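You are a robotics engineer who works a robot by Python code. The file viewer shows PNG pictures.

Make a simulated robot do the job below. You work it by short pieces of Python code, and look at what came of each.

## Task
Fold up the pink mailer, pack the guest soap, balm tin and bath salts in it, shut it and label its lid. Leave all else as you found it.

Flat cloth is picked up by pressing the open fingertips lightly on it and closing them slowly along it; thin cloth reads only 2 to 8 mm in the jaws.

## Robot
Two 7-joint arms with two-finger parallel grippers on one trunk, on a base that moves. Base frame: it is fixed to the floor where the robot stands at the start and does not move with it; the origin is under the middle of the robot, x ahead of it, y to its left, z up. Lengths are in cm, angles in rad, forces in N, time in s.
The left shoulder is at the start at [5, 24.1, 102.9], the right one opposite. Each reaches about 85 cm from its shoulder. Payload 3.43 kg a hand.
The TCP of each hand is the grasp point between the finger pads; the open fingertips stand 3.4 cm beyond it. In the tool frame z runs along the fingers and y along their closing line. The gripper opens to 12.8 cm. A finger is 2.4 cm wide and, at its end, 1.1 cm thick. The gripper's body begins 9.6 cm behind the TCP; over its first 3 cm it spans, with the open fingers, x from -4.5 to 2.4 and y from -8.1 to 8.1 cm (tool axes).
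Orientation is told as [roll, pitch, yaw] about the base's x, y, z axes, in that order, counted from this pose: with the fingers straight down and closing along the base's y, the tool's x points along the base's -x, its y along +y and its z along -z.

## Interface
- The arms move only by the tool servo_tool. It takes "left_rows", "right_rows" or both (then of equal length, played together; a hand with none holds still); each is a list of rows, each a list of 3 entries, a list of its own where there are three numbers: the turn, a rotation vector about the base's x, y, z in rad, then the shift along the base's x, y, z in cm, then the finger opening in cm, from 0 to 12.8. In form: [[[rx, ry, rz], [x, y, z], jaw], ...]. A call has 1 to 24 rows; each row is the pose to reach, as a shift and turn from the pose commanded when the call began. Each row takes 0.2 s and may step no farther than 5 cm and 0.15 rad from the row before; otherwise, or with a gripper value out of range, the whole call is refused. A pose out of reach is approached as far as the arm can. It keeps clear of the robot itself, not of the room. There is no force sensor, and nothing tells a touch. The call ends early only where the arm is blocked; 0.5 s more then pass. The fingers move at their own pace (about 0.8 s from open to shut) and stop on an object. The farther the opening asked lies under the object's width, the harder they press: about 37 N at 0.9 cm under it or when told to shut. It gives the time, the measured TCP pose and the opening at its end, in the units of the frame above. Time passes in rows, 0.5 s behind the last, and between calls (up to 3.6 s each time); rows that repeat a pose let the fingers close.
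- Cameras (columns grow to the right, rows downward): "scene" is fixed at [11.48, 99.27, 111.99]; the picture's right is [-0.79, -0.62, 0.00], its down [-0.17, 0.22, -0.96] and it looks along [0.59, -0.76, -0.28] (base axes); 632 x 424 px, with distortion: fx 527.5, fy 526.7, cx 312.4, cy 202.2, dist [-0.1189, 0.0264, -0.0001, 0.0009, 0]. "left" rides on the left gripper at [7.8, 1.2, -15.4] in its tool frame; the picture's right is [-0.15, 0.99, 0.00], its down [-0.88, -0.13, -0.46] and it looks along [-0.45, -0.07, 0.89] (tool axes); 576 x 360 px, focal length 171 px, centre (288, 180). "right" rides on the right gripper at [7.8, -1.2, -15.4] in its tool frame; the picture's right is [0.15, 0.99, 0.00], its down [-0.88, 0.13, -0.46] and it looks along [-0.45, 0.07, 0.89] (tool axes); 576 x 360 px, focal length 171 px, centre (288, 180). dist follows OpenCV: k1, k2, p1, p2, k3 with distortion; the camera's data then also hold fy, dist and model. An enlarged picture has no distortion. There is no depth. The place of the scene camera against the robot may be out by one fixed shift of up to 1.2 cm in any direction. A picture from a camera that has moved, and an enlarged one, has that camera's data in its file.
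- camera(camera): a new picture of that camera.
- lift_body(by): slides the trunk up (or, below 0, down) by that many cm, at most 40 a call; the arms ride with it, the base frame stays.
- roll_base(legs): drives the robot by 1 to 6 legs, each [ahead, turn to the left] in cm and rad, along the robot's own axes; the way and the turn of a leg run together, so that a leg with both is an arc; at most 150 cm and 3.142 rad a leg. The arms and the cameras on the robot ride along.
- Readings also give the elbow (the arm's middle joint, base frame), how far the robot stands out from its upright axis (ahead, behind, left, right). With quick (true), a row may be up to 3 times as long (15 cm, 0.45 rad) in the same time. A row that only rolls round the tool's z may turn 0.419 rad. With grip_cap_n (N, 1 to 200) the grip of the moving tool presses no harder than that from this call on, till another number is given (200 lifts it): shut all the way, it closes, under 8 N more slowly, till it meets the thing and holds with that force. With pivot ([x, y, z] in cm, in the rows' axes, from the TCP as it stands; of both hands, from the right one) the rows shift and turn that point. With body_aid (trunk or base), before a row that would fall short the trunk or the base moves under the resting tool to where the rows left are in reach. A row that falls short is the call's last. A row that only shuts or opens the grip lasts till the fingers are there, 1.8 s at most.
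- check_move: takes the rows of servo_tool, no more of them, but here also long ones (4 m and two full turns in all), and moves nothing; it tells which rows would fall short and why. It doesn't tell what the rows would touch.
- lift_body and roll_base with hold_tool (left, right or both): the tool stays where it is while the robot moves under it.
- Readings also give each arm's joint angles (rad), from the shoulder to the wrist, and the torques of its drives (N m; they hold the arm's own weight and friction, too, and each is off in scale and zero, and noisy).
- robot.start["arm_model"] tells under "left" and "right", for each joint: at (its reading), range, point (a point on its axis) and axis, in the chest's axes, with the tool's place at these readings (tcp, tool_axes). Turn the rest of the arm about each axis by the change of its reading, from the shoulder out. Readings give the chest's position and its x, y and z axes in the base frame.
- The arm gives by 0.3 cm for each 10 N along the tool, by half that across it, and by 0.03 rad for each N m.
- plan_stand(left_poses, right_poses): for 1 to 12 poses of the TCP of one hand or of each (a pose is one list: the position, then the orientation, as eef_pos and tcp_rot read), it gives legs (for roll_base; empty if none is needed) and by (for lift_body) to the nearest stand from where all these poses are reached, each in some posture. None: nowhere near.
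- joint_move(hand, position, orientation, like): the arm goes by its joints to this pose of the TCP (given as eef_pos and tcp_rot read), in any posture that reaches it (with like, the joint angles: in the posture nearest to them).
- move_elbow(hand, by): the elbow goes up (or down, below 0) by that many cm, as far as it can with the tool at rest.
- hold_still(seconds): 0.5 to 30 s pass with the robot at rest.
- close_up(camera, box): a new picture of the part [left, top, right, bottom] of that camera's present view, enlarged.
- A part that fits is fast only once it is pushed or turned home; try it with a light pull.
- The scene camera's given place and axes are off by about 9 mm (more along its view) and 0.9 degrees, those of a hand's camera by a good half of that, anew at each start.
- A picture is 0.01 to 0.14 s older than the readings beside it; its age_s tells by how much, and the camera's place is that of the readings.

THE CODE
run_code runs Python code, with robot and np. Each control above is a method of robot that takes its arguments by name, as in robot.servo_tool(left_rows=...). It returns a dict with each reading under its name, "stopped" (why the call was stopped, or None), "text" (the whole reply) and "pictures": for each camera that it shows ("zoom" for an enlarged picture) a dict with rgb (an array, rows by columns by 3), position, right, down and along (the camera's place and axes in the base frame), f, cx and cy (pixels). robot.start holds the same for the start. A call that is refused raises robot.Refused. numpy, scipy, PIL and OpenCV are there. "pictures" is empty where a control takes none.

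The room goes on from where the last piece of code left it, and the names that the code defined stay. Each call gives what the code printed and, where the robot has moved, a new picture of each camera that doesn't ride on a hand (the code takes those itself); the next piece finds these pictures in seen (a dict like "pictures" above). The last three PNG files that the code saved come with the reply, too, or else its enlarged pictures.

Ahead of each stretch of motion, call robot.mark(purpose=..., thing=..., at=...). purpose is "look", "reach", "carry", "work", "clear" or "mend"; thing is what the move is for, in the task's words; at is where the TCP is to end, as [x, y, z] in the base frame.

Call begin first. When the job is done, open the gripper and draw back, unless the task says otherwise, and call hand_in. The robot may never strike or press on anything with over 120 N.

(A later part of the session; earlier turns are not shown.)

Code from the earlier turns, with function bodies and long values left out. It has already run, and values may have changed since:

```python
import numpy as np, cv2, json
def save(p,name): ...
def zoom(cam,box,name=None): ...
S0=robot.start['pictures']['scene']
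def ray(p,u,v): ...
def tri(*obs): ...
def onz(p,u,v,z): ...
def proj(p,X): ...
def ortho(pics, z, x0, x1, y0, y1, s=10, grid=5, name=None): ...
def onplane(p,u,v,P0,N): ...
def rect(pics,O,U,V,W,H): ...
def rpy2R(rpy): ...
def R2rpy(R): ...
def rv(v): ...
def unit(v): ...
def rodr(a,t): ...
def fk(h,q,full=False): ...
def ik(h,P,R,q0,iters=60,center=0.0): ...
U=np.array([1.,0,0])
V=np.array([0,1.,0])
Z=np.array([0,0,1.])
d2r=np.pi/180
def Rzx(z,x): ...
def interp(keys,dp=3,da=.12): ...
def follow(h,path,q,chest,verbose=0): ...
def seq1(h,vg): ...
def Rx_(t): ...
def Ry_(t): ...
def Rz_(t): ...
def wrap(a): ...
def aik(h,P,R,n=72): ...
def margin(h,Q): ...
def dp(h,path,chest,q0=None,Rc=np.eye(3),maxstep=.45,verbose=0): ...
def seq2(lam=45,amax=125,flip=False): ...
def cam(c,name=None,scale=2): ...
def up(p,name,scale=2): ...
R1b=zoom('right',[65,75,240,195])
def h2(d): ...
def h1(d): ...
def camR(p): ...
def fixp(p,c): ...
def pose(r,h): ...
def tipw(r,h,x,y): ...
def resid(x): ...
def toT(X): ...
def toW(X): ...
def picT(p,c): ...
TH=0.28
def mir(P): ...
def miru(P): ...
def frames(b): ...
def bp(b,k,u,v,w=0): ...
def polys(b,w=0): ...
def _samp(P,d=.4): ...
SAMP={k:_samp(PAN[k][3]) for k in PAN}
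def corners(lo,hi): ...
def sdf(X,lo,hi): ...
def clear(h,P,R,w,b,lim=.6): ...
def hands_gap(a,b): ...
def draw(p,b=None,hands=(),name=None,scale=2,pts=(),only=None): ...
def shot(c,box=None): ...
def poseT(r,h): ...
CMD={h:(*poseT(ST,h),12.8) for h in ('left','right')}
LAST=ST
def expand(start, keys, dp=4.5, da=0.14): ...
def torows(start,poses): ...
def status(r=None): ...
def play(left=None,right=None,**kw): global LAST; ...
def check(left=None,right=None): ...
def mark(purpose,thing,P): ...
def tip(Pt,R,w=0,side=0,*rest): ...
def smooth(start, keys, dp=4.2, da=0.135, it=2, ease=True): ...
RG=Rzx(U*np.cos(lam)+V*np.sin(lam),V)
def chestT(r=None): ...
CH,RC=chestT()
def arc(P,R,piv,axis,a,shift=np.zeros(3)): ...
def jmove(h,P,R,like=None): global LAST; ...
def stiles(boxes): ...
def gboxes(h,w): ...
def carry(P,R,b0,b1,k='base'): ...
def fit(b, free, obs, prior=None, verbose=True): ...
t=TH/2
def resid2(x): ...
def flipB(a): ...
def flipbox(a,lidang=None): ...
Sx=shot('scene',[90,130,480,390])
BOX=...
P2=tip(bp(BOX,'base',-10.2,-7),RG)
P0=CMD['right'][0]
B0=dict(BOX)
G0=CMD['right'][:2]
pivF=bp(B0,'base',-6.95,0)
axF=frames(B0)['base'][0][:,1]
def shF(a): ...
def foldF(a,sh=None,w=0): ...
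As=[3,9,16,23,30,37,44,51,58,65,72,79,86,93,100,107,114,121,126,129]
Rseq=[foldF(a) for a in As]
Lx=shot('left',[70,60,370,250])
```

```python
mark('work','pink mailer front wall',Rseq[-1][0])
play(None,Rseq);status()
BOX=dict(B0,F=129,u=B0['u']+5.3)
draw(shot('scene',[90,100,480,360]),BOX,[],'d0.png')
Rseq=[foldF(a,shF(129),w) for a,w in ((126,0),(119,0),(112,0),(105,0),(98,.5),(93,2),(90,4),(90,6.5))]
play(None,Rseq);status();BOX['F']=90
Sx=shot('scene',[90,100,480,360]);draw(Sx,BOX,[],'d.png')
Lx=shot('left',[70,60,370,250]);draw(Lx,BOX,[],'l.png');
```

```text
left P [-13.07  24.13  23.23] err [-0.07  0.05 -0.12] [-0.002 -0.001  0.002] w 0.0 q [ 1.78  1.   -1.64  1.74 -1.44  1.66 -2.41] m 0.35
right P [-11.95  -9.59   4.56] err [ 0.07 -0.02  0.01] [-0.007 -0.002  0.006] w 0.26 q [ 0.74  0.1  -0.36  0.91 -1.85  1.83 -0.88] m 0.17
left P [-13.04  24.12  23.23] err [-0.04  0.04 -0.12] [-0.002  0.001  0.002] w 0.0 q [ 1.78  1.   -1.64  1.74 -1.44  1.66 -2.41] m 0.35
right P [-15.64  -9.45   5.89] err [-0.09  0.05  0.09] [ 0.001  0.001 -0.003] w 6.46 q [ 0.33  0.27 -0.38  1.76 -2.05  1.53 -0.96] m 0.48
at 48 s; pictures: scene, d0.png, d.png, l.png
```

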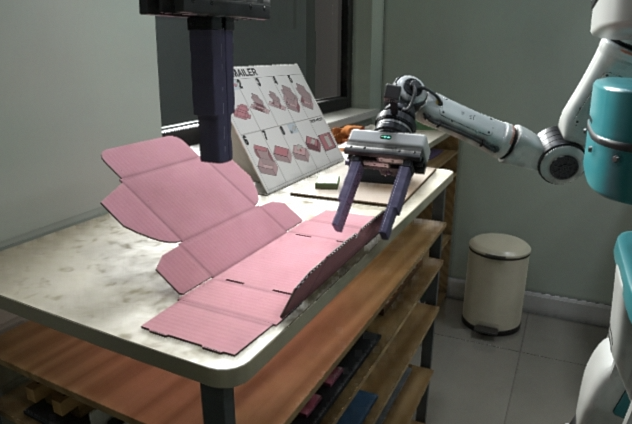

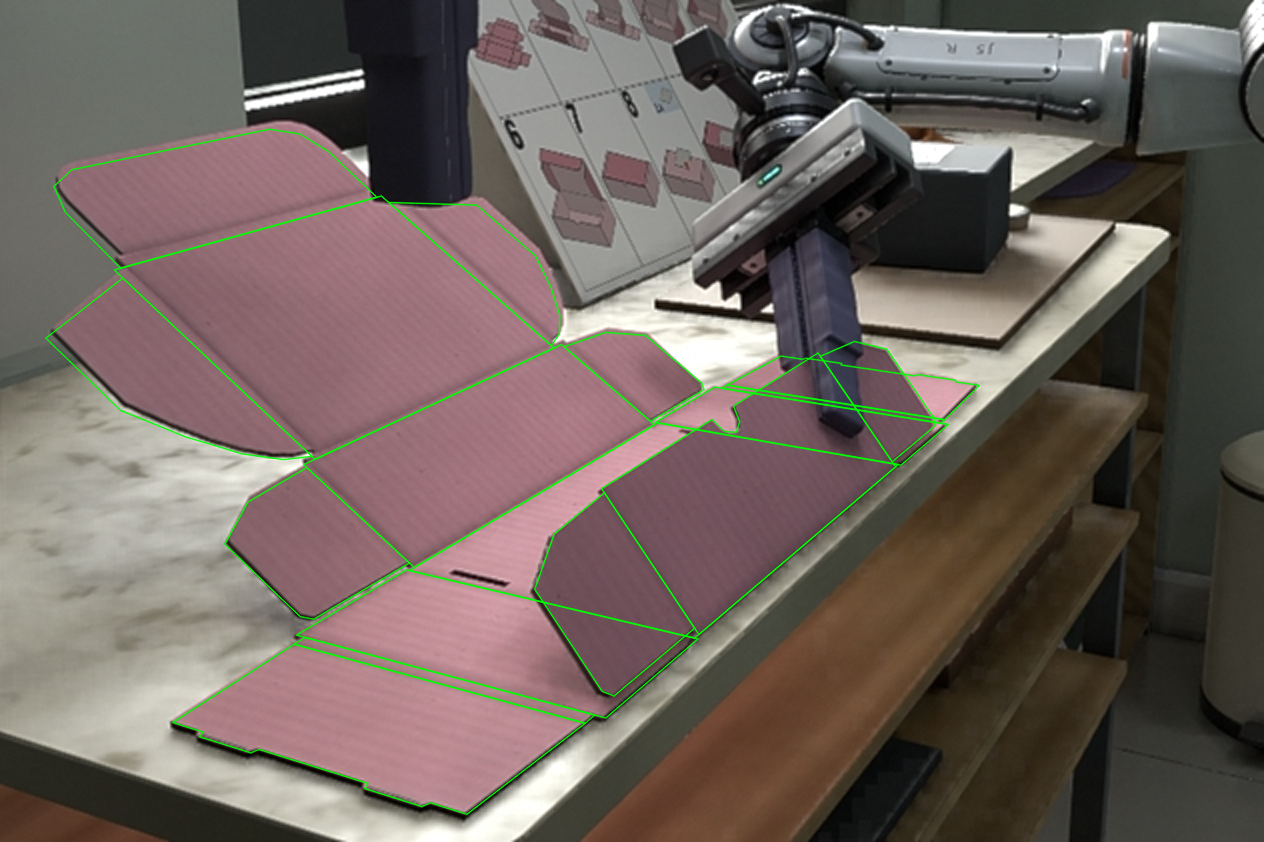

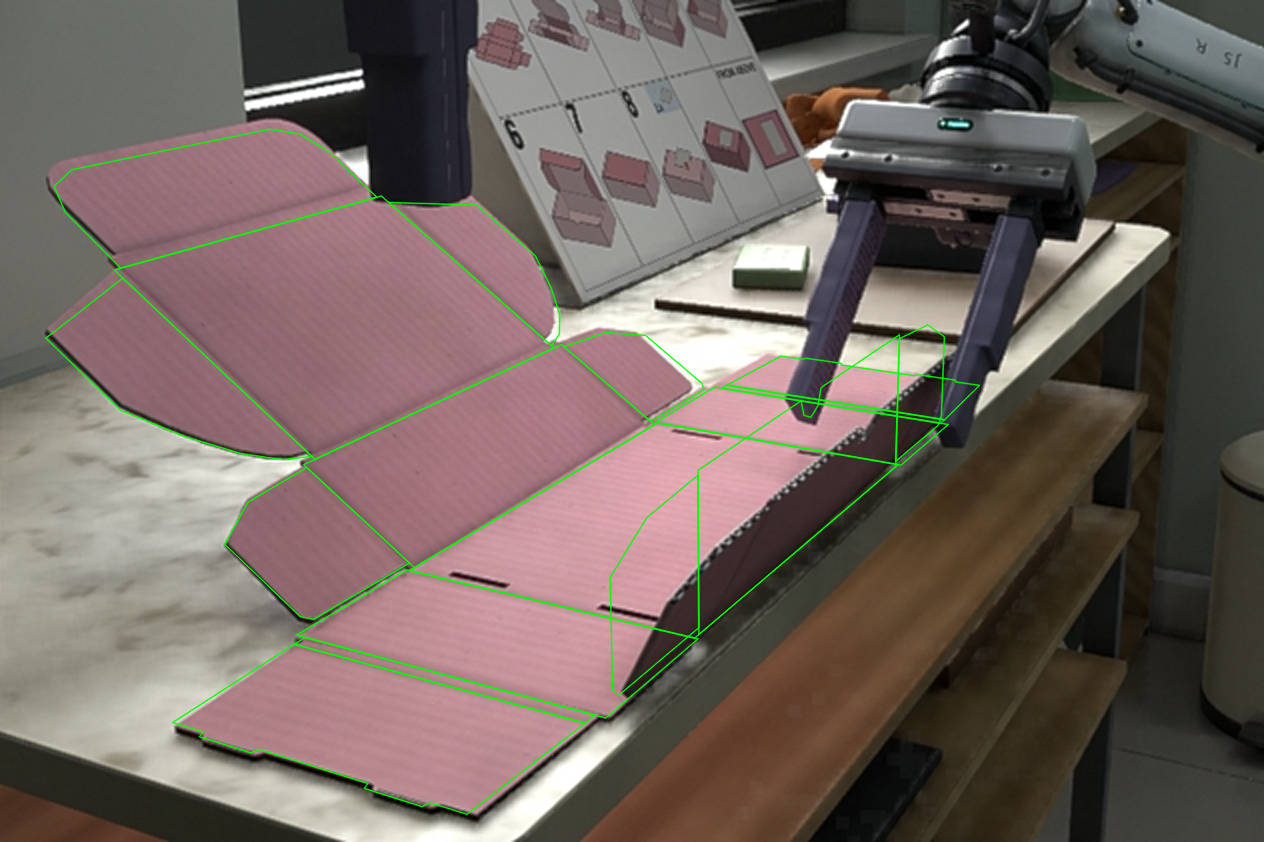

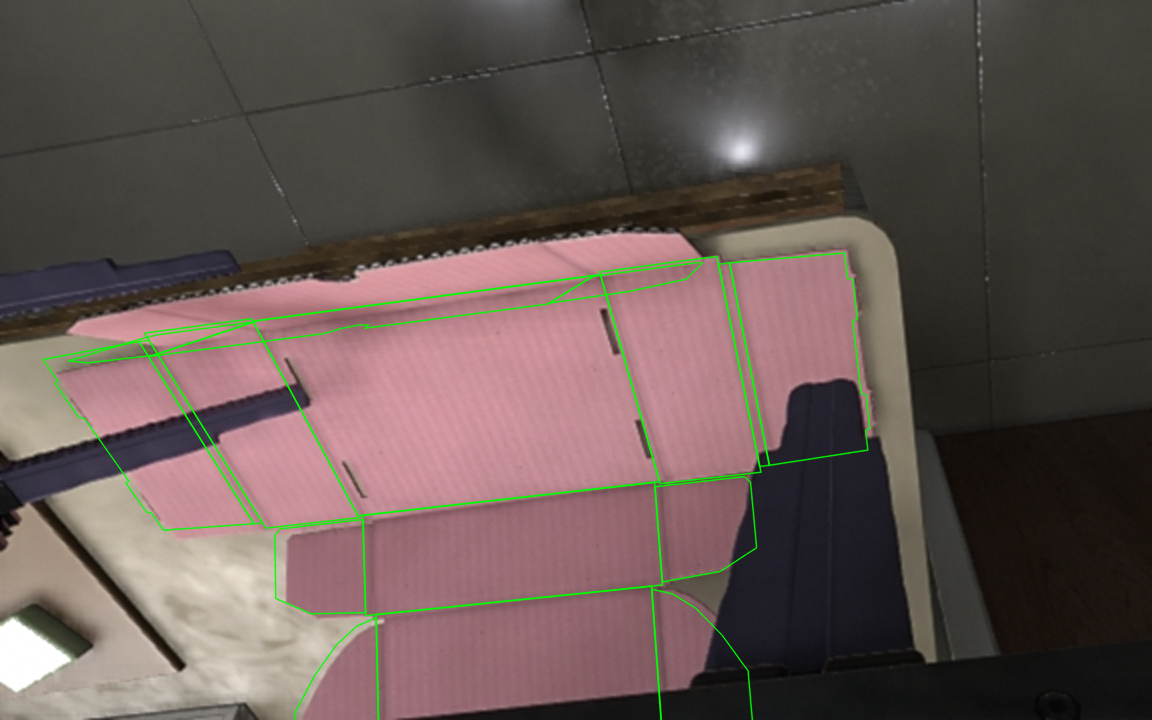

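```python
BOX=fit(dict(BOX,F=60),['u','v','yaw','F','B'],[(Sx,2,[('base',3.65,10.15,t,479,579),('base',3.65,-10.15,t,696,434),('iL',-6.35,25.05,t,476,815),('iL',6.35,25.05,t,175,727),('iR',6.35,-25.05,t,769,355),('eBL',12.05,17,t,227,543),('fL',24.7,15.7,t,48,331),('eFL',-12.05,17,0,667,603)]),
(Lx,2,[('base',-3.65,10.15,t,610,331),('base',3.65,10.15,t,643,439),('base',3.65,-10.15,t,354,479),('iL',-6.35,25.05,t,843,249),('eFL',-12.05,17,t,682,235),('F',-12.78,0,t,345,281),('eFR',-12.05,-17,t,68,333)])])
print(clear('right',*poseT(LAST,'right'),6.46,BOX,2))
Rx=shot('right');draw(Rx,BOX,[],'r.png')
draw(shot('right',[200,90,400,240]),None,[],'r2.png')
draw(shot('scene',[325,180,431,251]),None,[],'d.png');
```

```text
{'u': -8.29, 'v': 0.1, 'yaw': 0.25, 'F': 66.22, 'B': 34.92} rms cm 0.13 max 0.44
{'f-:F': 0.73, 'F-:F': 0.77, 'f-:eFR': 0.86, 'F-:eFR': 0.86}
at 48 s; pictures: r.png, r2.png, d.png
```

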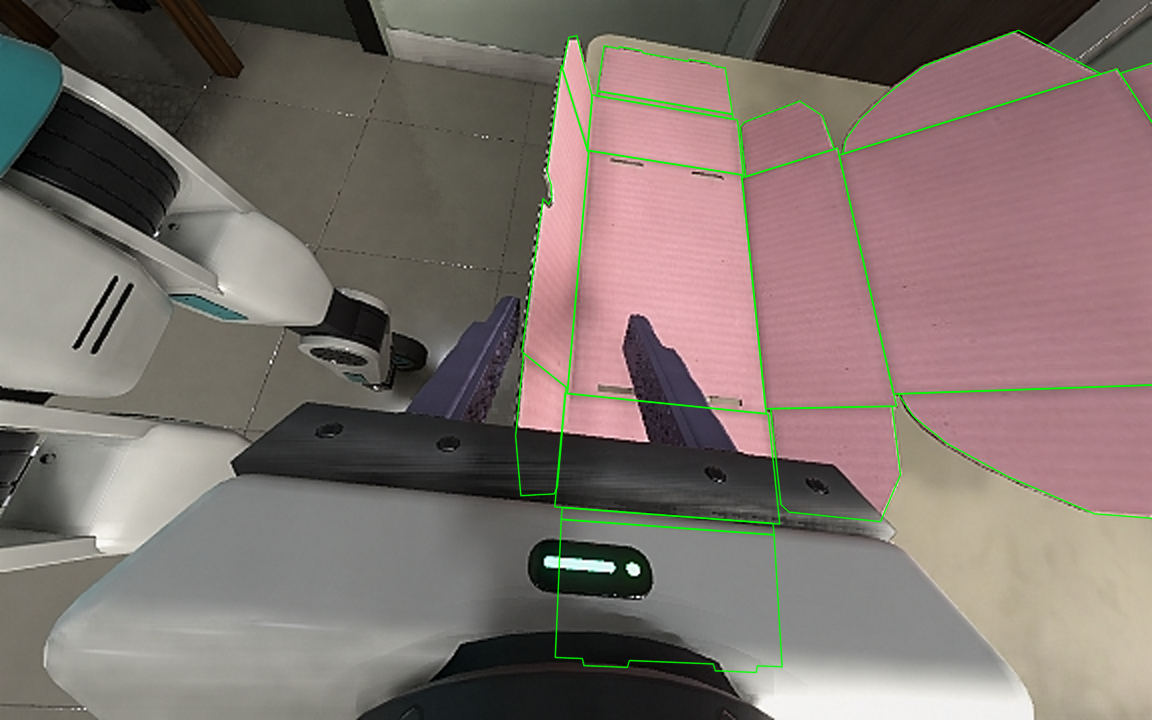

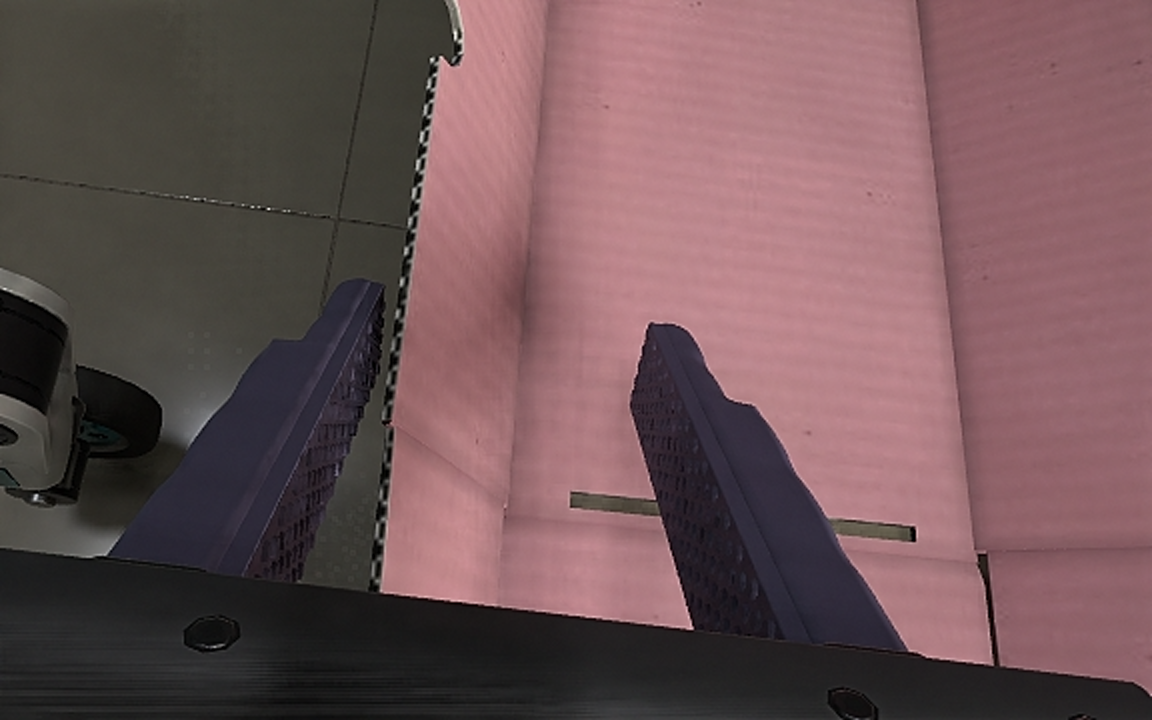

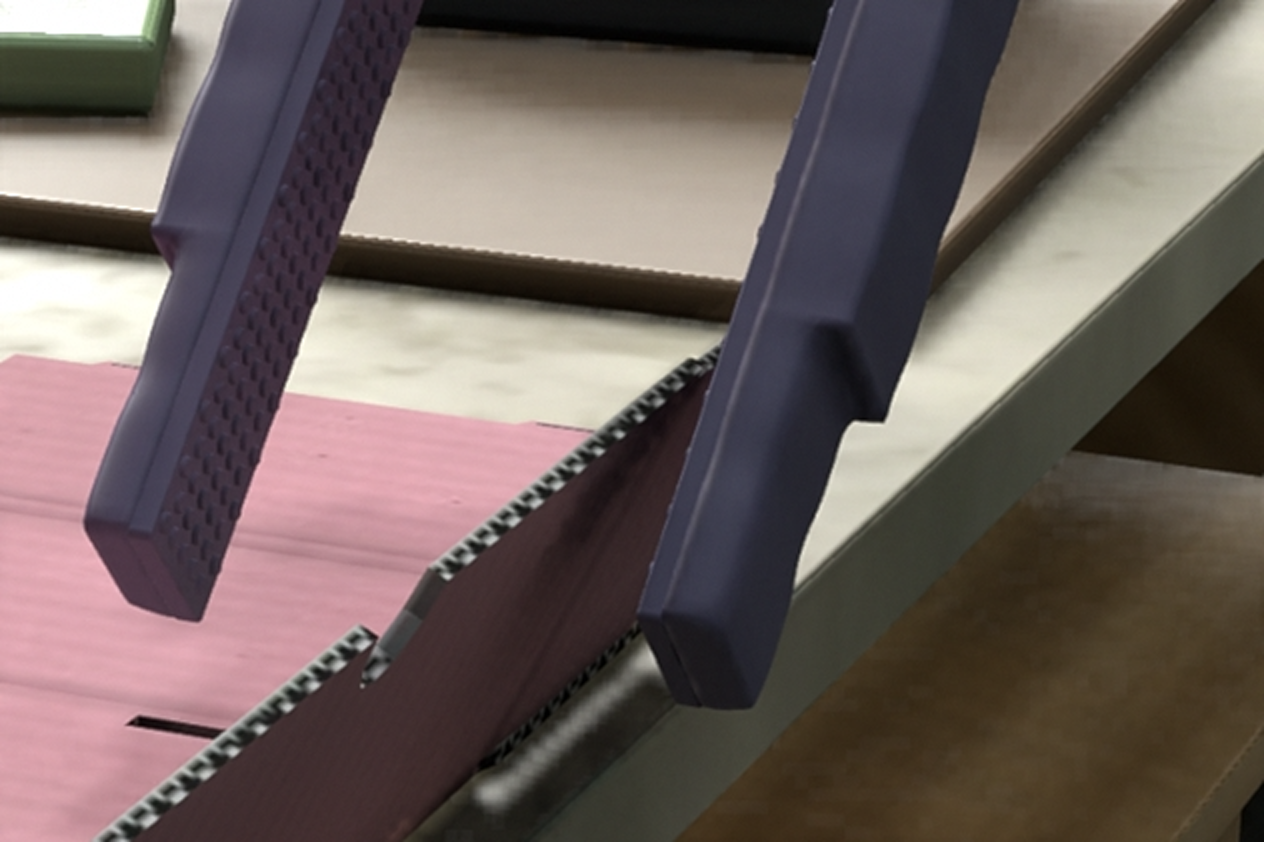

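```python
Sz=shot('scene',[330,160,540,424]);draw(Sz,None,[],'d.png')
Rb=picT(R1b,'right');S0T=picT(S0,'scene')
for a,b_ in (((385,56),(447,222)),((527,64),(443,264)),((664,69),(440,308)),((797,77),(431,371))):
    print(tri((Rb,a[0]/2,a[1]/2),(S0T,*b_)))
print(toT(LAST['chest position']),toT([*LAST['robot x, y, heading'][:2],0]))
def hold_R(lamdeg,s=1):
    l=lamdeg*d2r;return Rzx(s*V*np.sin(l)-Z*np.cos(l),s*V*np.cos(l)+Z*np.sin(l))
def onpanel(b,k,u,v,Rloc,w=0):
    Rp,tp=frames(b)[k];R=Rp@Rloc;return tip(Rp@np.array([u,v,w])+tp,R),R
for lamd,r_ in ((45,3.25),(45,4.3),(35,4.3),(25,4.3)):
    Rloc=Rzx(U*np.cos(lamd*d2r)+V*np.sin(lamd*d2r),V)
    for a in (145,150,155):
        b=dict(BOX,F=a);P,R=onpanel(b,'F',-6.95-r_,-7,Rloc)
        print(lamd,r_,a,(P-23.6*R[:,2]).round(),{k:v for k,v in clear('right',P,R,.28,b,.8).items() if k.split(':')[1] not in('F','eFR')})
```

```text
(array([-15.85, -70.49, -13.57]), [0.06, 0.06])
(array([-15.49, -71.89, -26.15]), [0.06, 0.06])
(array([-15.8 , -70.83, -39.01]), [0.02, 0.02])
(array([-15.2 , -71.06, -59.96]), [0.41, 0.41])
[-58.96933799  -7.03792765  40.16      ] [-58.59132058  -7.24311741 -82.        ]
45 3.25 145 [  3. -26.  13.] {'f+:base': 0.27, 'rail:eBR': 0.53, 'rail:oR': 0.32, 'rail:sR': 0.37, 'rail:iR': 0.71, 'f+:table': 0.5, 'rail:table': 0.57}
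45 3.25 150 [  4. -26.  11.] {'f+:base': 0.04, 'rail:eBR': -0.8, 'rail:oR': -0.51, 'body:sR': 0.57, 'rail:sR': -0.37, 'body:iR': 0.21, 'rail:iR': 0.09, 'f+:table': 0.27, 'body:table': 0.44, 'rail:table': -0.6}
45 3.25 155 [  5. -26.  10.] {'f+:base': -0.13, 'F+:base': 0.58, 'body:eBR': 0.02, 'rail:eBR': -1.83, 'F+:oR': 0.57, 'body:oR': -0.04, 'rail:oR': -1.22, 'body:sR': -0.23, 'rail:sR': -0.76, 'body:iR': -0.45, 'rail:iR': -0.3, 'f+:table': 0.03, 'body:table': -0.48, 'rail:table': -1.76}
45 4.3 145 [  4. -26.  14.] {'rail:eBR': 0.53}
45 4.3 150 [  5. -26.  12.] {'f+:base': 0.53, 'rail:eBR': -0.89, 'rail:oR': -0.08, 'rail:sR': 0.39, 'body:iR': 0.69, 'f+:table': 0.79, 'rail:table': -0.07}
45 4.3 155 [  6. -26.  10.] {'f+:base': 0.23, 'body:eBR': -0.14, 'rail:eBR': -1.89, 'body:oR': 0.33, 'rail:oR': -0.48, 'body:sR': 0.09, 'rail:sR': -0.01, 'body:iR': -0.2, 'rail:iR': 0.45, 'f+:table': 0.47, 'body:table': -0.03, 'rail:table': -1.31}
35 4.3 145 [  7. -22.  15.] {'rail:eBR': 0.54}
35 4.3 150 [  8. -22.  13.] {'f+:base': 0.61, 'rail:eBR': -1.01, 'rail:table': 0.78}
35 4.3 155 [  9. -22.  11.] {'f+:base': 0.31, 'body:eBR': -0.35, 'rail:eBR': -2.22, 'body:oR': 0.64, 'body:sR': 0.59, 'body:iR': 0.6, 'f+:table': 0.54, 'rail:table': -0.59}
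25 4.3 145 [  8. -18.  17.] {'rail:B': 0.54, 'rail:eBR': 0.54, 'rail:fR': 0.52}
25 4.3 150 [ 10. -18.  15.] {'f+:base': 0.69, 'rail:B': -0.22, 'rail:eBR': -1.05, 'rail:fR': -0.65}
25 4.3 155 [ 11. -18.  12.] {'f+:base': 0.35, 'body:B': -0.1, 'rail:B': -0.21, 'body:eBR': -0.4, 'rail:eBR': -2.11, 'body:fR': -0.4, 'rail:fR': -0.4, 'wrist:fR': -1.14, 'f+:table': 0.62, 'rail:table': -0.0}
at 48 s; pictures: d.png
```

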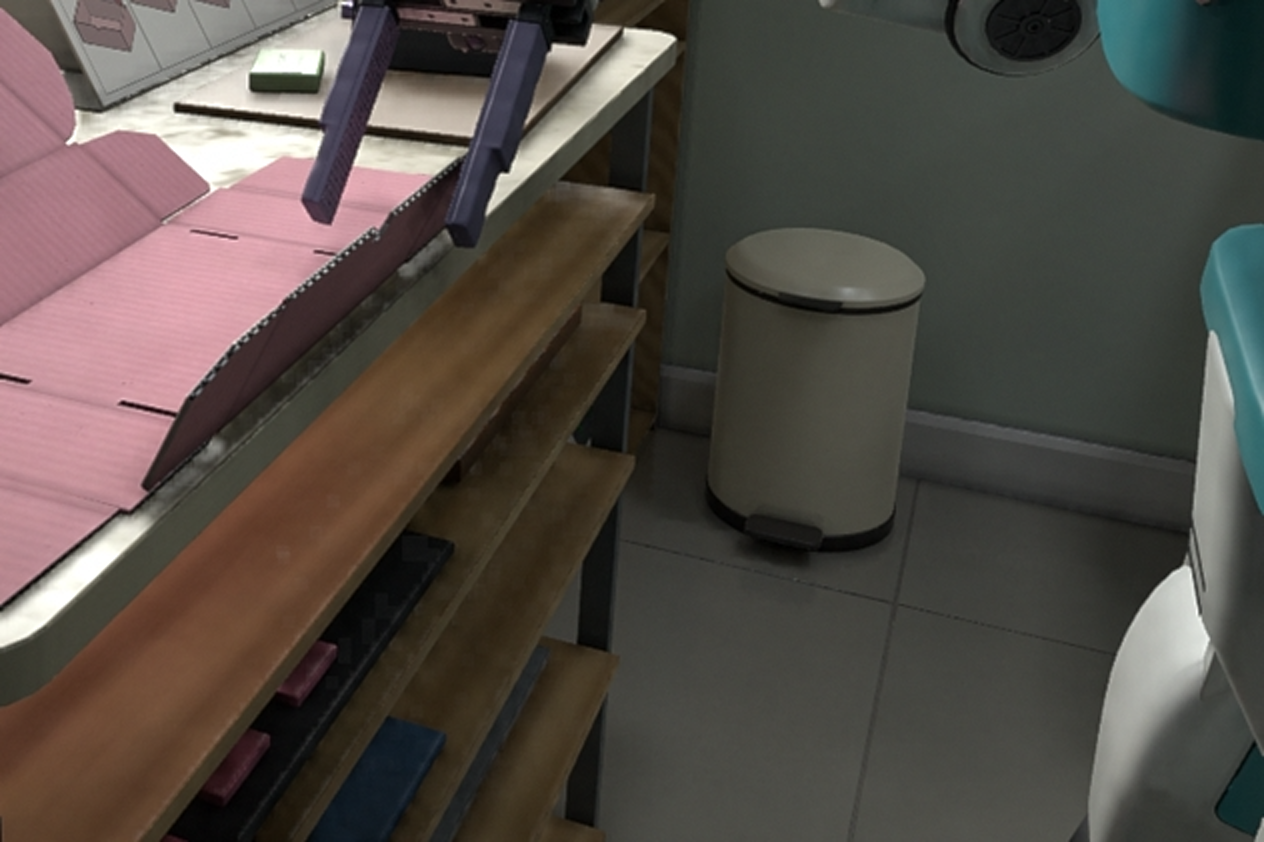

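```python
def tipcorners(w,which=0):
    ys={0:(-w/2-1.1,w/2+1.1),1:(w/2,w/2+1.1),-1:(-w/2-1.1,-w/2)}[which]
    return np.array([[x,y,3.4] for x in (-1.2,1.2) for y in ys])
def touch(b,k,u,v,R,w=0,which=0,side=-1,gap=0,soft=.15):
    # TCP so that the fingertip's leading corner touches panel k at (u,v); side -1: outer face
    Rp,tp=frames(b)[k];n=-side*Rp[:,2];C=tipcorners(w,which)@R.T;d=C@n
    wt=np.exp((d-d.max())/soft);c=(wt[:,None]*C).sum(0)/wt.sum();c=c+n*(d.max()-c@n)
    return Rp@np.array([u,v,side*TH/2])+tp-n*gap-c
def RLy(lamdeg,yaw=0): return rv(Z*yaw*d2r)@hold_R(lamdeg,-1)
BF=[(F,touch(dict(BOX,F=F),'F',-6.95-5.4,3.5,RLy(45)),RLy(45)) for F in (90,100,110,120,130,140,148,155)]
for F,P,R in BF: print(F,P.round(1),clear('left',P,R,0,dict(BOX,F=F),1))
BB=[]
for B,r_,l,yw in ((35,9.5,77,0),(45,9,77,0),(55,8.3,77,0),(65,7.7,77,0),(75,7.2,76,-2),(85,6.6,74,-4),(95,6.2,70,-5),(105,6,66,-5),(115,6,62,-4),(125,6,58,-2),(135,6,55,0),(145,6,52,0),(152,6,50,0)):
    b=dict(BOX,B=B,F=88);R=RLy(l,-yw);P=touch(b,'B',6.95+r_,7.5,R);BB.append((B,P,R));print(B,P.round(1),(P-23.6*R[:,2]).round(),clear('left',P,R,0,b,.7))
RH=hold_R(35);PH=touch(BOX,'iR',0,-20.3,RH,9,side=1);print([clear('right',PH,RH,9,dict(BOX,B=B,F=F),1.2) for B,F in ((35,66),(90,150),(140,88))])
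for dz in (0,-8,-14):
    ch=CH+RC[:,0]*10+[0,0,dz-.25]
    print(dz,dp('left',[s[:2] for s in expand((*BF[0][1:],0),[(P,R,0) for _,P,R in BF]+[(tip((-12,20,12),RLy(60)),RLy(60),0),(BB[0][1]+10*V,BB[0][2],0)]+[(P,R,0) for _,P,R in BB],2,.08)],ch,Rc=RC)[0],dp('right',[(PH,RH)],ch,Rc=RC)[0])
```

```text
90 [-16.5   6.    8. ] {'f-:F': -0.01, 'F-:F': 0.5}
100 [-15.6   5.3   8.5] {'f-:F': 0.02}
110 [-14.6   5.2   8.5] {'f-:F': 0.02}
120 [-13.8   5.1   8.1] {'f+:F': 0.95, 'f-:F': 0.03}
130 [-13.    5.1   7.6] {'f+:F': 0.86, 'f-:F': 0.04}
140 [-12.3   5.1   7. ] {'f+:F': 0.71, 'f-:F': 0.04}
148 [-11.8   5.1   6.4] {'f+:F': 0.59, 'f-:F': 0.04}
155 [-11.5   5.1   5.8] {'f+:F': 0.47, 'f-:F': 0.04}
35 [ 7.6 11.2  5.1] [ 8. 34. 10.] {'f+:lid': -0.28, 'f-:lid': 0.26, 'f+:fL': -0.41, 'f-:fL': -0.04, 'F+:fL': -0.91, 'F-:fL': -0.58}
45 [ 6.2 11.2  6. ] [ 6. 34. 11.] {'f+:lid': -0.25, 'f-:lid': 0.45, 'f+:fL': -0.36, 'f-:fL': 0.19, 'F+:fL': -0.92, 'F-:fL': -0.26}
55 [ 4.6 11.2  6.5] [ 5. 34. 12.] {'F+:eBL': 0.49, 'f+:lid': -0.2, 'f-:lid': 0.64, 'f+:fL': -0.27, 'f-:fL': 0.42, 'F+:fL': -0.79, 'F-:fL': 0.05}
65 [ 3.1 11.2  6.7] [ 3. 34. 12.] {'f+:B': 0.33, 'f+:eBL': 0.42, 'F+:eBL': -0.01, 'f+:lid': -0.18, 'f+:fL': -0.24, 'f-:fL': 0.63, 'F+:fL': -0.6, 'F-:fL': 0.43}
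75 [ 1.6 11.3  6.8] [ 1. 34. 12.] {'f+:B': -0.01, 'f+:eBL': 0.03, 'F+:eBL': -0.49, 'f+:lid': -0.17, 'f+:fL': -0.28, 'F+:fL': -0.37, 'F-:fL': 0.56}
85 [ 0.2 11.1  7.1] [-1. 34. 14.] {'f+:B': -0.18, 'f+:eBL': -0.23, 'F+:eBL': -0.57, 'f+:lid': -0.19, 'f+:fL': -0.31, 'F+:fL': -0.53, 'F-:fL': 0.61}
95 [-0.9 10.6  8.3] [-3. 33. 16.] {'f+:B': -0.13, 'f+:eBL': 0.07, 'F+:eBL': 0.52, 'f+:lid': -0.08, 'f+:fL': -0.14, 'F+:fL': -0.65}
105 [-1.9 10.3  8.4] [-4. 32. 18.] {'f+:B': 0.0, 'f+:eBL': 0.46, 'f+:lid': 0.07, 'f+:fL': 0.11, 'F+:fL': -0.3}
115 [-2.8 10.1  8.3] [-4. 31. 19.] {'f+:B': 0.01, 'f+:lid': 0.27, 'f+:fL': 0.36, 'F+:fL': 0.19}
125 [-3.7  9.9  8. ] [-4. 30. 20.] {'f+:B': 0.01, 'f+:lid': 0.46, 'f+:fL': 0.69}
135 [-4.4  9.7  7.4] [-4. 29. 21.] {'f+:B': 0.01, 'f+:lid': 0.59}
145 [-5.1  9.5  6.7] [-5. 28. 21.] {'f+:B': 0.01, 'f-:B': 0.64, 'f+:lid': 0.68}
152 [-5.5  9.4  6.2] [-6. 28. 21.] {'f+:B': 0.01, 'f-:B': 0.54}
[{'f+:sR': 1.08, 'f-:sR': 1.05, 'f+:iR': 0.07, 'f-:iR': 0.05, 'f+:table': 0.28, 'f-:table': 0.28}, {'f-:eFR': 1.18, 'f+:sR': 1.08, 'f-:sR': 1.05, 'f+:iR': 0.07, 'f-:iR': 0.05, 'f+:table': 0.28, 'f-:table': 0.28}, {'f+:sR': 1.08, 'f-:sR': 1.05, 'f+:iR': 0.07, 'f-:iR': 0.05, 'f+:table': 0.28, 'f-:table': 0.28}]
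0 ('unreachable', 26) ('ok', 0.64, 0.0)
-8 ('unreachable', 28) ('ok', 0.52, 0.0)
-14 ('ok', 0.19, 4.8) ('ok', 0.48, 0.0)
at 48 s; pictures: none, as the robot has not moved
```

```python
def dist(h,P,R,w,b,panels,parts=None):
    F=frames(b);G=gboxes(h,w)
    return min(sdf(((SAMP[k]@F[k][0].T+F[k][1])-P)@R,lo,hi).min() for k in panels for g,(lo,hi) in G.items() if parts is None or g in parts)-TH/2
def settle(h,P,R,w,b,panels,n,gap=0,back=3):
    # slide along n from behind until the fingers first touch
    P=P-n*back
    for i in range(40):
        d=dist(h,P,R,w,b,panels,('f+','f-','F+','F-'))-gap
        if d<.01:break
        P=P+n*max(d,.01)
    return P
def backpose(b0,B,r_,v_,l,yw,gap=0):
    b=dict(b0,B=B);R=RLy(l,yw+b0['yaw']);P=touch(b,'B',6.95+r_,v_,R);n=frames(b)['B'][0][:,2]
    return settle('left',P,R,0,b,['B','lid','fL','eBL'],n,gap),R
SCH=[(35,11,10,80,12),(43,10.8,8.5,80,9),(51,10.3,7.5,80,6),(59,9.8,7.5,79,2),(67,9.2,7.5,78,-2),(75,8.6,7.5,77,-5),(83,7.9,7.5,75,-8),(91,7.1,7.5,73,-9),(99,6.4,7.5,70,-9),(107,6,7.5,67,-8),(115,6,7.5,64,-6),(123,6,7.5,61,-4),(131,6,7.5,58,-2),(139,6,7.5,55,0),(146,6,7.5,53,0),(152,6,7.5,51,0),(156,6,7.5,50,0)]
BB=[backpose(BOX,*s) for s in SCH]
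for s,(P,R) in zip(SCH,BB):print(s[0],P.round(1),(P-23.6*R[:,2]).round(),clear('left',P,R,0,dict(BOX,B=s[0]),.7))
Re=RLy(80,24);ent=[(tip((-2,24,10),RLy(55,25)),RLy(55,25),0),(tip((5.8,19,3.4),Re),Re,0),(BB[0][0]-Z*.7,BB[0][1],0)]
print([clear('left',*s,BOX,.7) for s in expand(CMD['left'],ent,2)])
for dz in (0,-5,-8):
    ch=CH+RC[:,0]*10+[0,0,dz-.25]
    print(dz,dp('left',[s[:2] for s in expand(CMD['left'],ent+[(P,R,0) for P,R in BB],2,.08)],ch,q0=None,Rc=RC)[0])
print(polys(dict(BOX,B=156))['tuck'].round(1)[[0,3]],polys(BOX)['F'][1].round(1))
```

```text
35 [ 8.9 13.9  4.6] [ 4. 37.  9.] {'f+:fL': 0.38, 'F+:fL': 0.0}
43 [ 8.3 12.4  5.5] [ 5. 35. 10.] {'F+:fL': 0.0}
51 [ 7.3 11.3  6.4] [ 5. 34. 10.] {'F+:fL': 0.0}
59 [ 5.9 11.3  7.3] [ 5. 34. 12.] {'F+:fL': 0.01}
67 [ 4.3 11.2  7.8] [ 5. 34. 13.] {'f+:fL': 0.64, 'F+:fL': 0.01}
75 [ 2.7 11.1  7.9] [ 5. 34. 13.] {'f+:lid': 0.38, 'f+:fL': 0.43, 'F+:fL': 0.0}
83 [ 1.3 11.   7.9] [ 4. 34. 14.] {'f+:B': 0.2, 'f+:eBL': 0.59, 'F+:eBL': 0.41, 'f+:lid': 0.03, 'f+:fL': 0.28, 'F+:fL': 0.0}
91 [ 0.2 10.8  8. ] [ 4. 33. 15.] {'f+:B': 0.01, 'f+:eBL': 0.44, 'F+:eBL': 0.32, 'f+:lid': 0.0, 'f+:fL': 0.34, 'F+:fL': 0.18}
99 [-0.7 10.4  8.4] [ 3. 32. 16.] {'f+:B': 0.0, 'f+:eBL': 0.58, 'f+:lid': 0.08, 'f+:fL': 0.46, 'F+:fL': 0.4}
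107 [-1.5 10.1  8.3] [ 1. 32. 18.] {'f+:B': 0.0, 'f+:lid': 0.21, 'f+:fL': 0.62, 'F+:fL': 0.59}
115 [-2.4 10.   8.2] [-0. 31. 19.] {'f+:B': 0.01, 'f+:lid': 0.34, 'f+:fL': 0.69}
123 [-3.3  9.9  7.9] [-2. 31. 19.] {'f+:B': 0.01, 'f+:lid': 0.45}
131 [-4.   9.8  7.6] [-3. 30. 20.] {'f+:B': 0.01, 'f+:lid': 0.55}
139 [-4.7  9.7  7.1] [-5. 29. 21.] {'f+:B': 0.01, 'f+:lid': 0.63}
146 [-5.2  9.6  6.6] [-5. 28. 21.] {'f+:B': 0.01, 'f-:B': 0.62, 'f+:lid': 0.68}
152 [-5.5  9.5  6.2] [-6. 28. 21.] {'f+:B': 0.01, 'f-:B': 0.54}
156 [-5.7  9.4  5.8] [-6. 28. 21.] {'f+:B': 0.01, 'f-:B': 0.48}
[{}, {}, {}, {}, {}, {}, {}, {}, {}, {}, {}, {}, {}, {}, {}, {}, {}, {}, {}, {}, {}, {}, {}, {}, {}, {}, {'F+:fL': 0.61}]
0 ('ok', 0.14, 4.9)
-5 ('ok', 0.18, 4.1)
-8 ('ok', 0.18, 4.2)
[[-20.    9.3   8.3]
 [-26.1   6.9  10.6]] [-18.1  10.5   6.5]
at 48 s; pictures: none, as the robot has not moved
```

```python
def resync(r,hands=('left','right')):
    global LAST,CH,RC
    LAST=r
    for h in hands:CMD[h]=(*poseT(r,h),CMD[h][2])
    CH,RC=chestT(r)
RH=rv(Z*BOX['yaw']*d2r)@hold_R(35);PH=touch(BOX,'iR',0,-20.4,RH,9.6,side=1)
mark('reach','pink mailer',PH)
old=dict(CMD)
r=robot.roll_base(legs=[[10,0]],hold_tool='both');print(r['stopped'],r['robot x, y, heading'],r['stands out']);LAST=r;status()
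resync(r);print(CH)
P0,R0_,_=CMD['right']
Rseq=smooth(CMD['right'],[(P0+[0,-5,6],R0_,7.5),(PH+[-3,-1,7],RH,9.6),(PH+[0,0,1.5],RH,9.6)],dp=3,it=1)
Rseq+=expand(Rseq[-1],[(PH-Z*.55,RH,9.6,3)])
print([clear('right',*s,BOX,.5) for s in Rseq])
Lseq=smooth(CMD['left'],ent[:2])
check(Lseq,Rseq)
print([clear('left',*s,BOX,.7) for s in Lseq])
Lx=shot('left',[70,60,370,250]);draw(Lx,BOX,[],'l.png');
```

```text
None [19.23, 30.68, 0.208] [41.2, 28.0, 59.0, 40.4]
left P [-12.92  24.19  23.35] err [ 0.08  0.11 -0.  ] [-0.002 -0.001  0.004] w 0.0 q [ 1.8   1.24 -1.6   2.14 -1.4   1.69 -2.24] m 0.32
right P [-15.54  -9.41   5.67] err [ 0.02  0.09 -0.13] [ 0.001  0.001 -0.002] w 6.46 q [ 0.05  0.35 -0.37  2.12 -2.11  1.51 -0.86] m 0.39
[-48.70464195  -6.72341981  40.18      ]
[{}, {}, {}, {}, {}, {}, {}, {}, {}, {}, {'f+:iR': 0.17, 'f-:iR': 0.17, 'f+:table': 0.41, 'f-:table': 0.41}, {'f+:iR': -0.33, 'f-:iR': -0.33, 'f+:table': -0.27, 'f-:table': -0.27}]
left 20 rows: every row is in reach
right 12 rows: every row is in reach
[{}, {}, {}, {}, {}, {}, {}, {}, {}, {}, {}, {}, {}, {}, {}, {}, {}, {}, {}, {}]
at 51 s; pictures: scene, l.png
```

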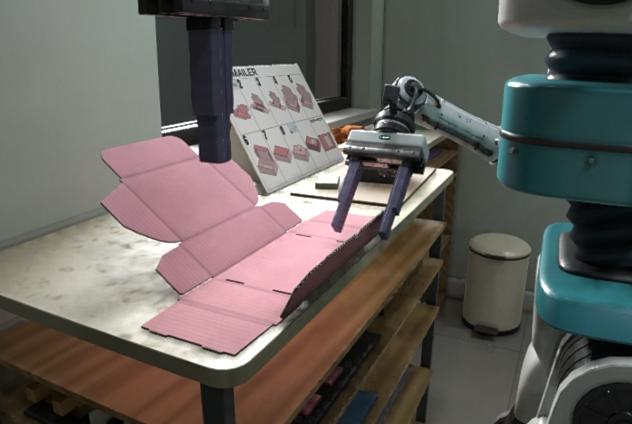

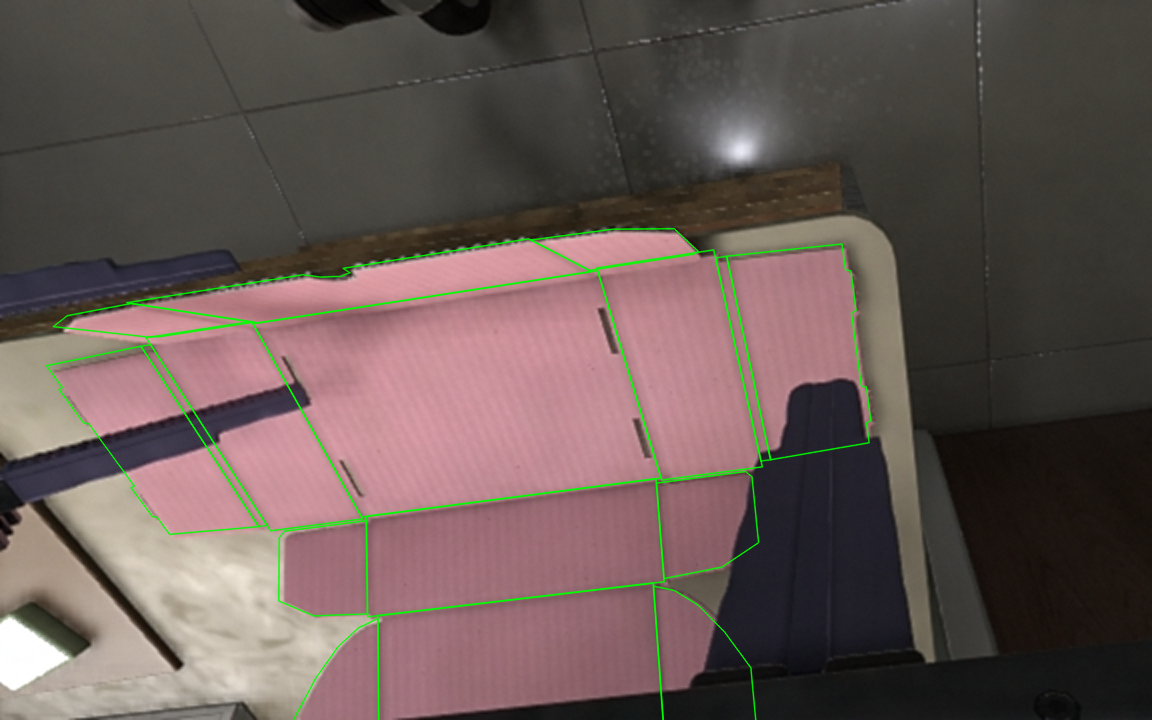

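```python
for h in CMD: CMD[h]=((CMD[h][0]+old[h][0])/2,old[h][1],CMD[h][2])
play(Lseq,Rseq);status();print(LAST['right_joint torques'])
Lx=shot('left');draw(Lx,BOX,[],'l.png')
Rx=shot('right');draw(Rx,BOX,[],'r.png')
draw(shot('scene',[20,100,440,380]),BOX,[('left',*poseT(LAST,'left'),0)],'d.png');
```

```text
left P [ 4.36 22.12  3.68] err [-0.08  0.06 -0.31] [0.001 0.002 0.004] w 0.0 q [ 0.88  0.88 -1.56  0.87  0.11  1.17 -2.24] m 0.76
right P [ -8.29 -21.22   3.68] err [-0.09  0.05  0.48] [0.001 0.001 0.004] w 9.69 q [ 0.26  0.57 -0.32  1.87 -1.95  1.58 -1.02] m 0.42
[4.76, 5.05, 1.77, 2.43, -0.83, 0.11, 0.06]
at 56 s; pictures: scene, l.png, r.png, d.png
```

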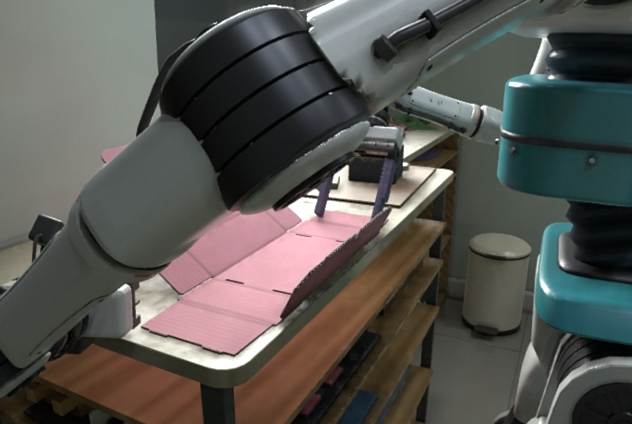

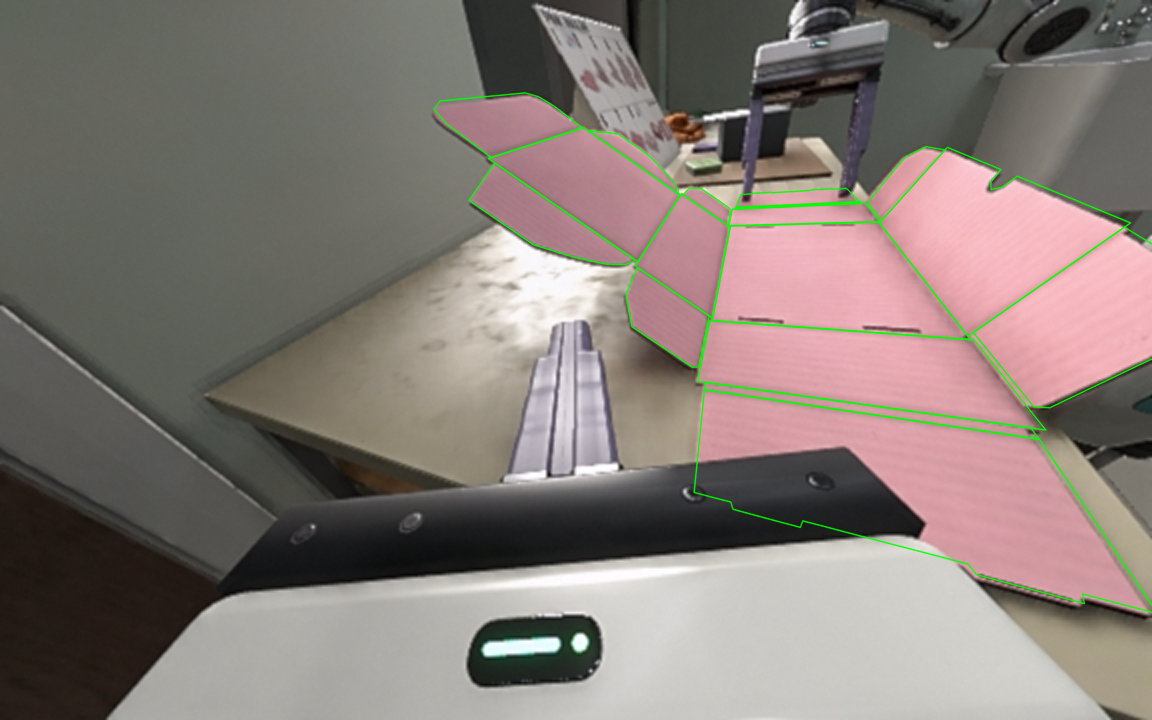

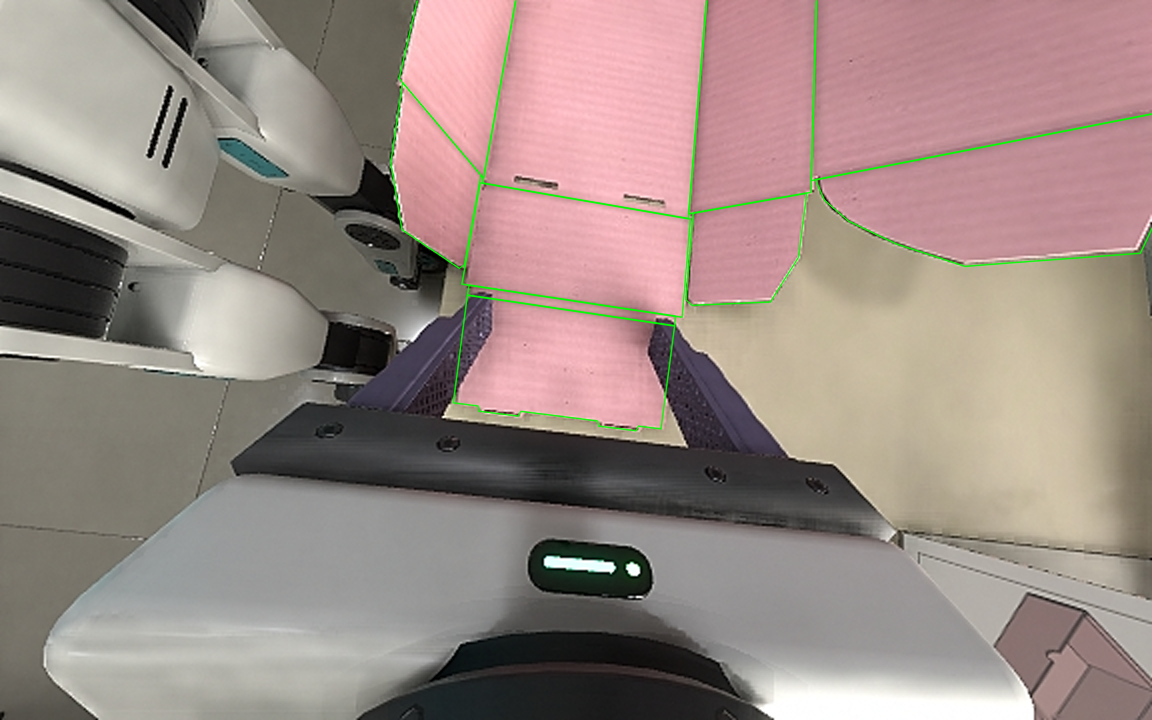

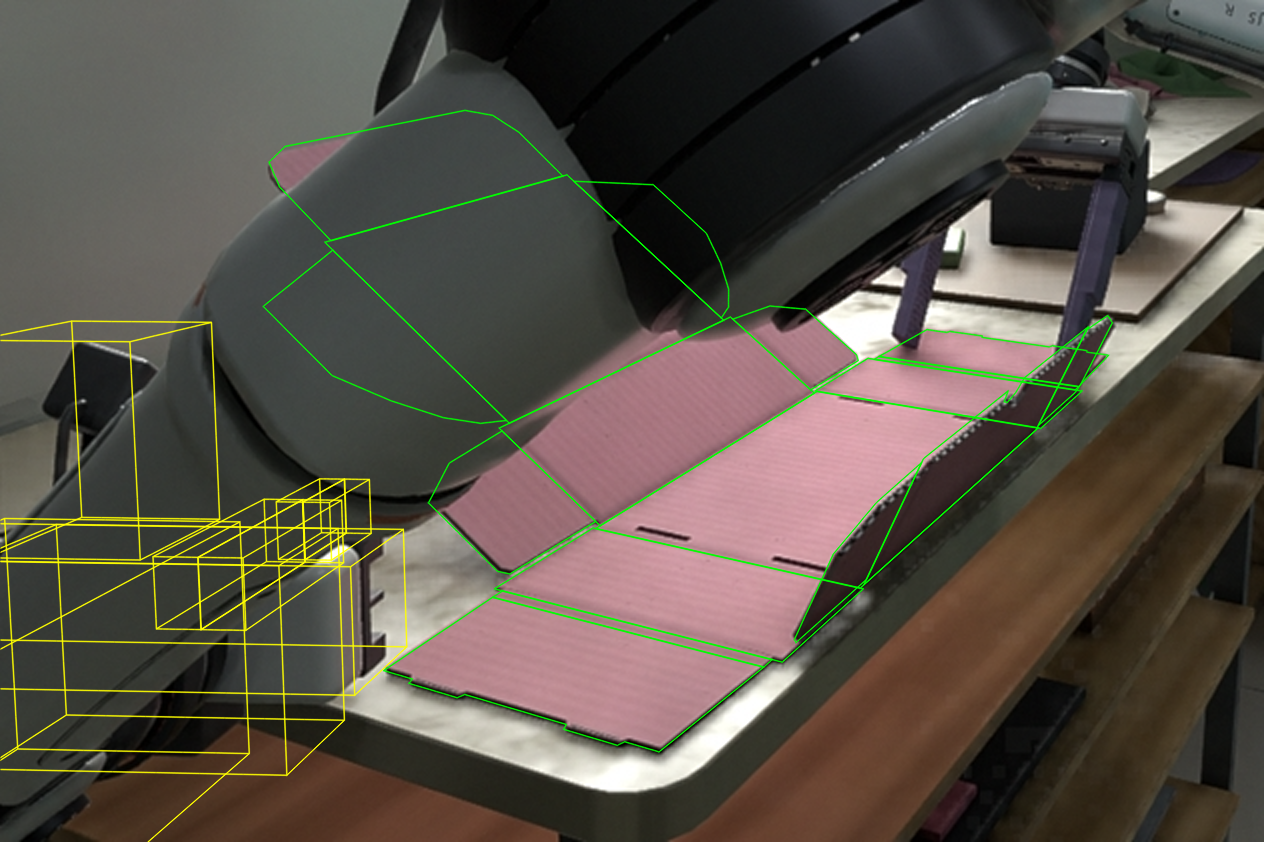

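```python
CMD['left']=(CMD['left'][0]+[0,0,-.15],CMD['left'][1],0)
Lseq=expand(CMD['left'],[(BB[0][0]-Z*.6,BB[0][1],0,4)]+[(P,R,0) for P,R in BB[1:10]])
check(Lseq);print([min(clear('left',*s,dict(BOX,B=140),9).get(g+':table',9) for g in ('body','rail','wrist')) for s in Lseq])
mark('work','pink mailer back wall',BB[-1][0])
play(Lseq);status();BOX['B']=107
Lx=shot('left');draw(Lx,BOX,[],'l.png')
Rx=shot('right');draw(Rx,BOX,[],'r.png')
```

```text
left 13 rows: every row is in reach
[1.1, 1.13, 1.16, 1.19, 2.76, 3.62, 4.68, 5.37, 5.72, 6.0, 6.48, 7.42, 7.89]
left P [-1.36 10.42  8.24] err [ 0.18  0.29 -0.05] [ 0.003 -0.     0.009] w 0.0 q [ 1.24  0.82 -1.8   1.17 -0.29  1.18 -1.99] m 0.76
right P [ -8.31 -21.19   3.68] err [-0.12  0.08  0.48] [ 0.002 -0.001  0.011] w 9.66 q [ 0.25  0.56 -0.31  1.86 -1.96  1.6  -1.03] m 0.41
at 59 s; pictures: scene, l.png, r.png
```

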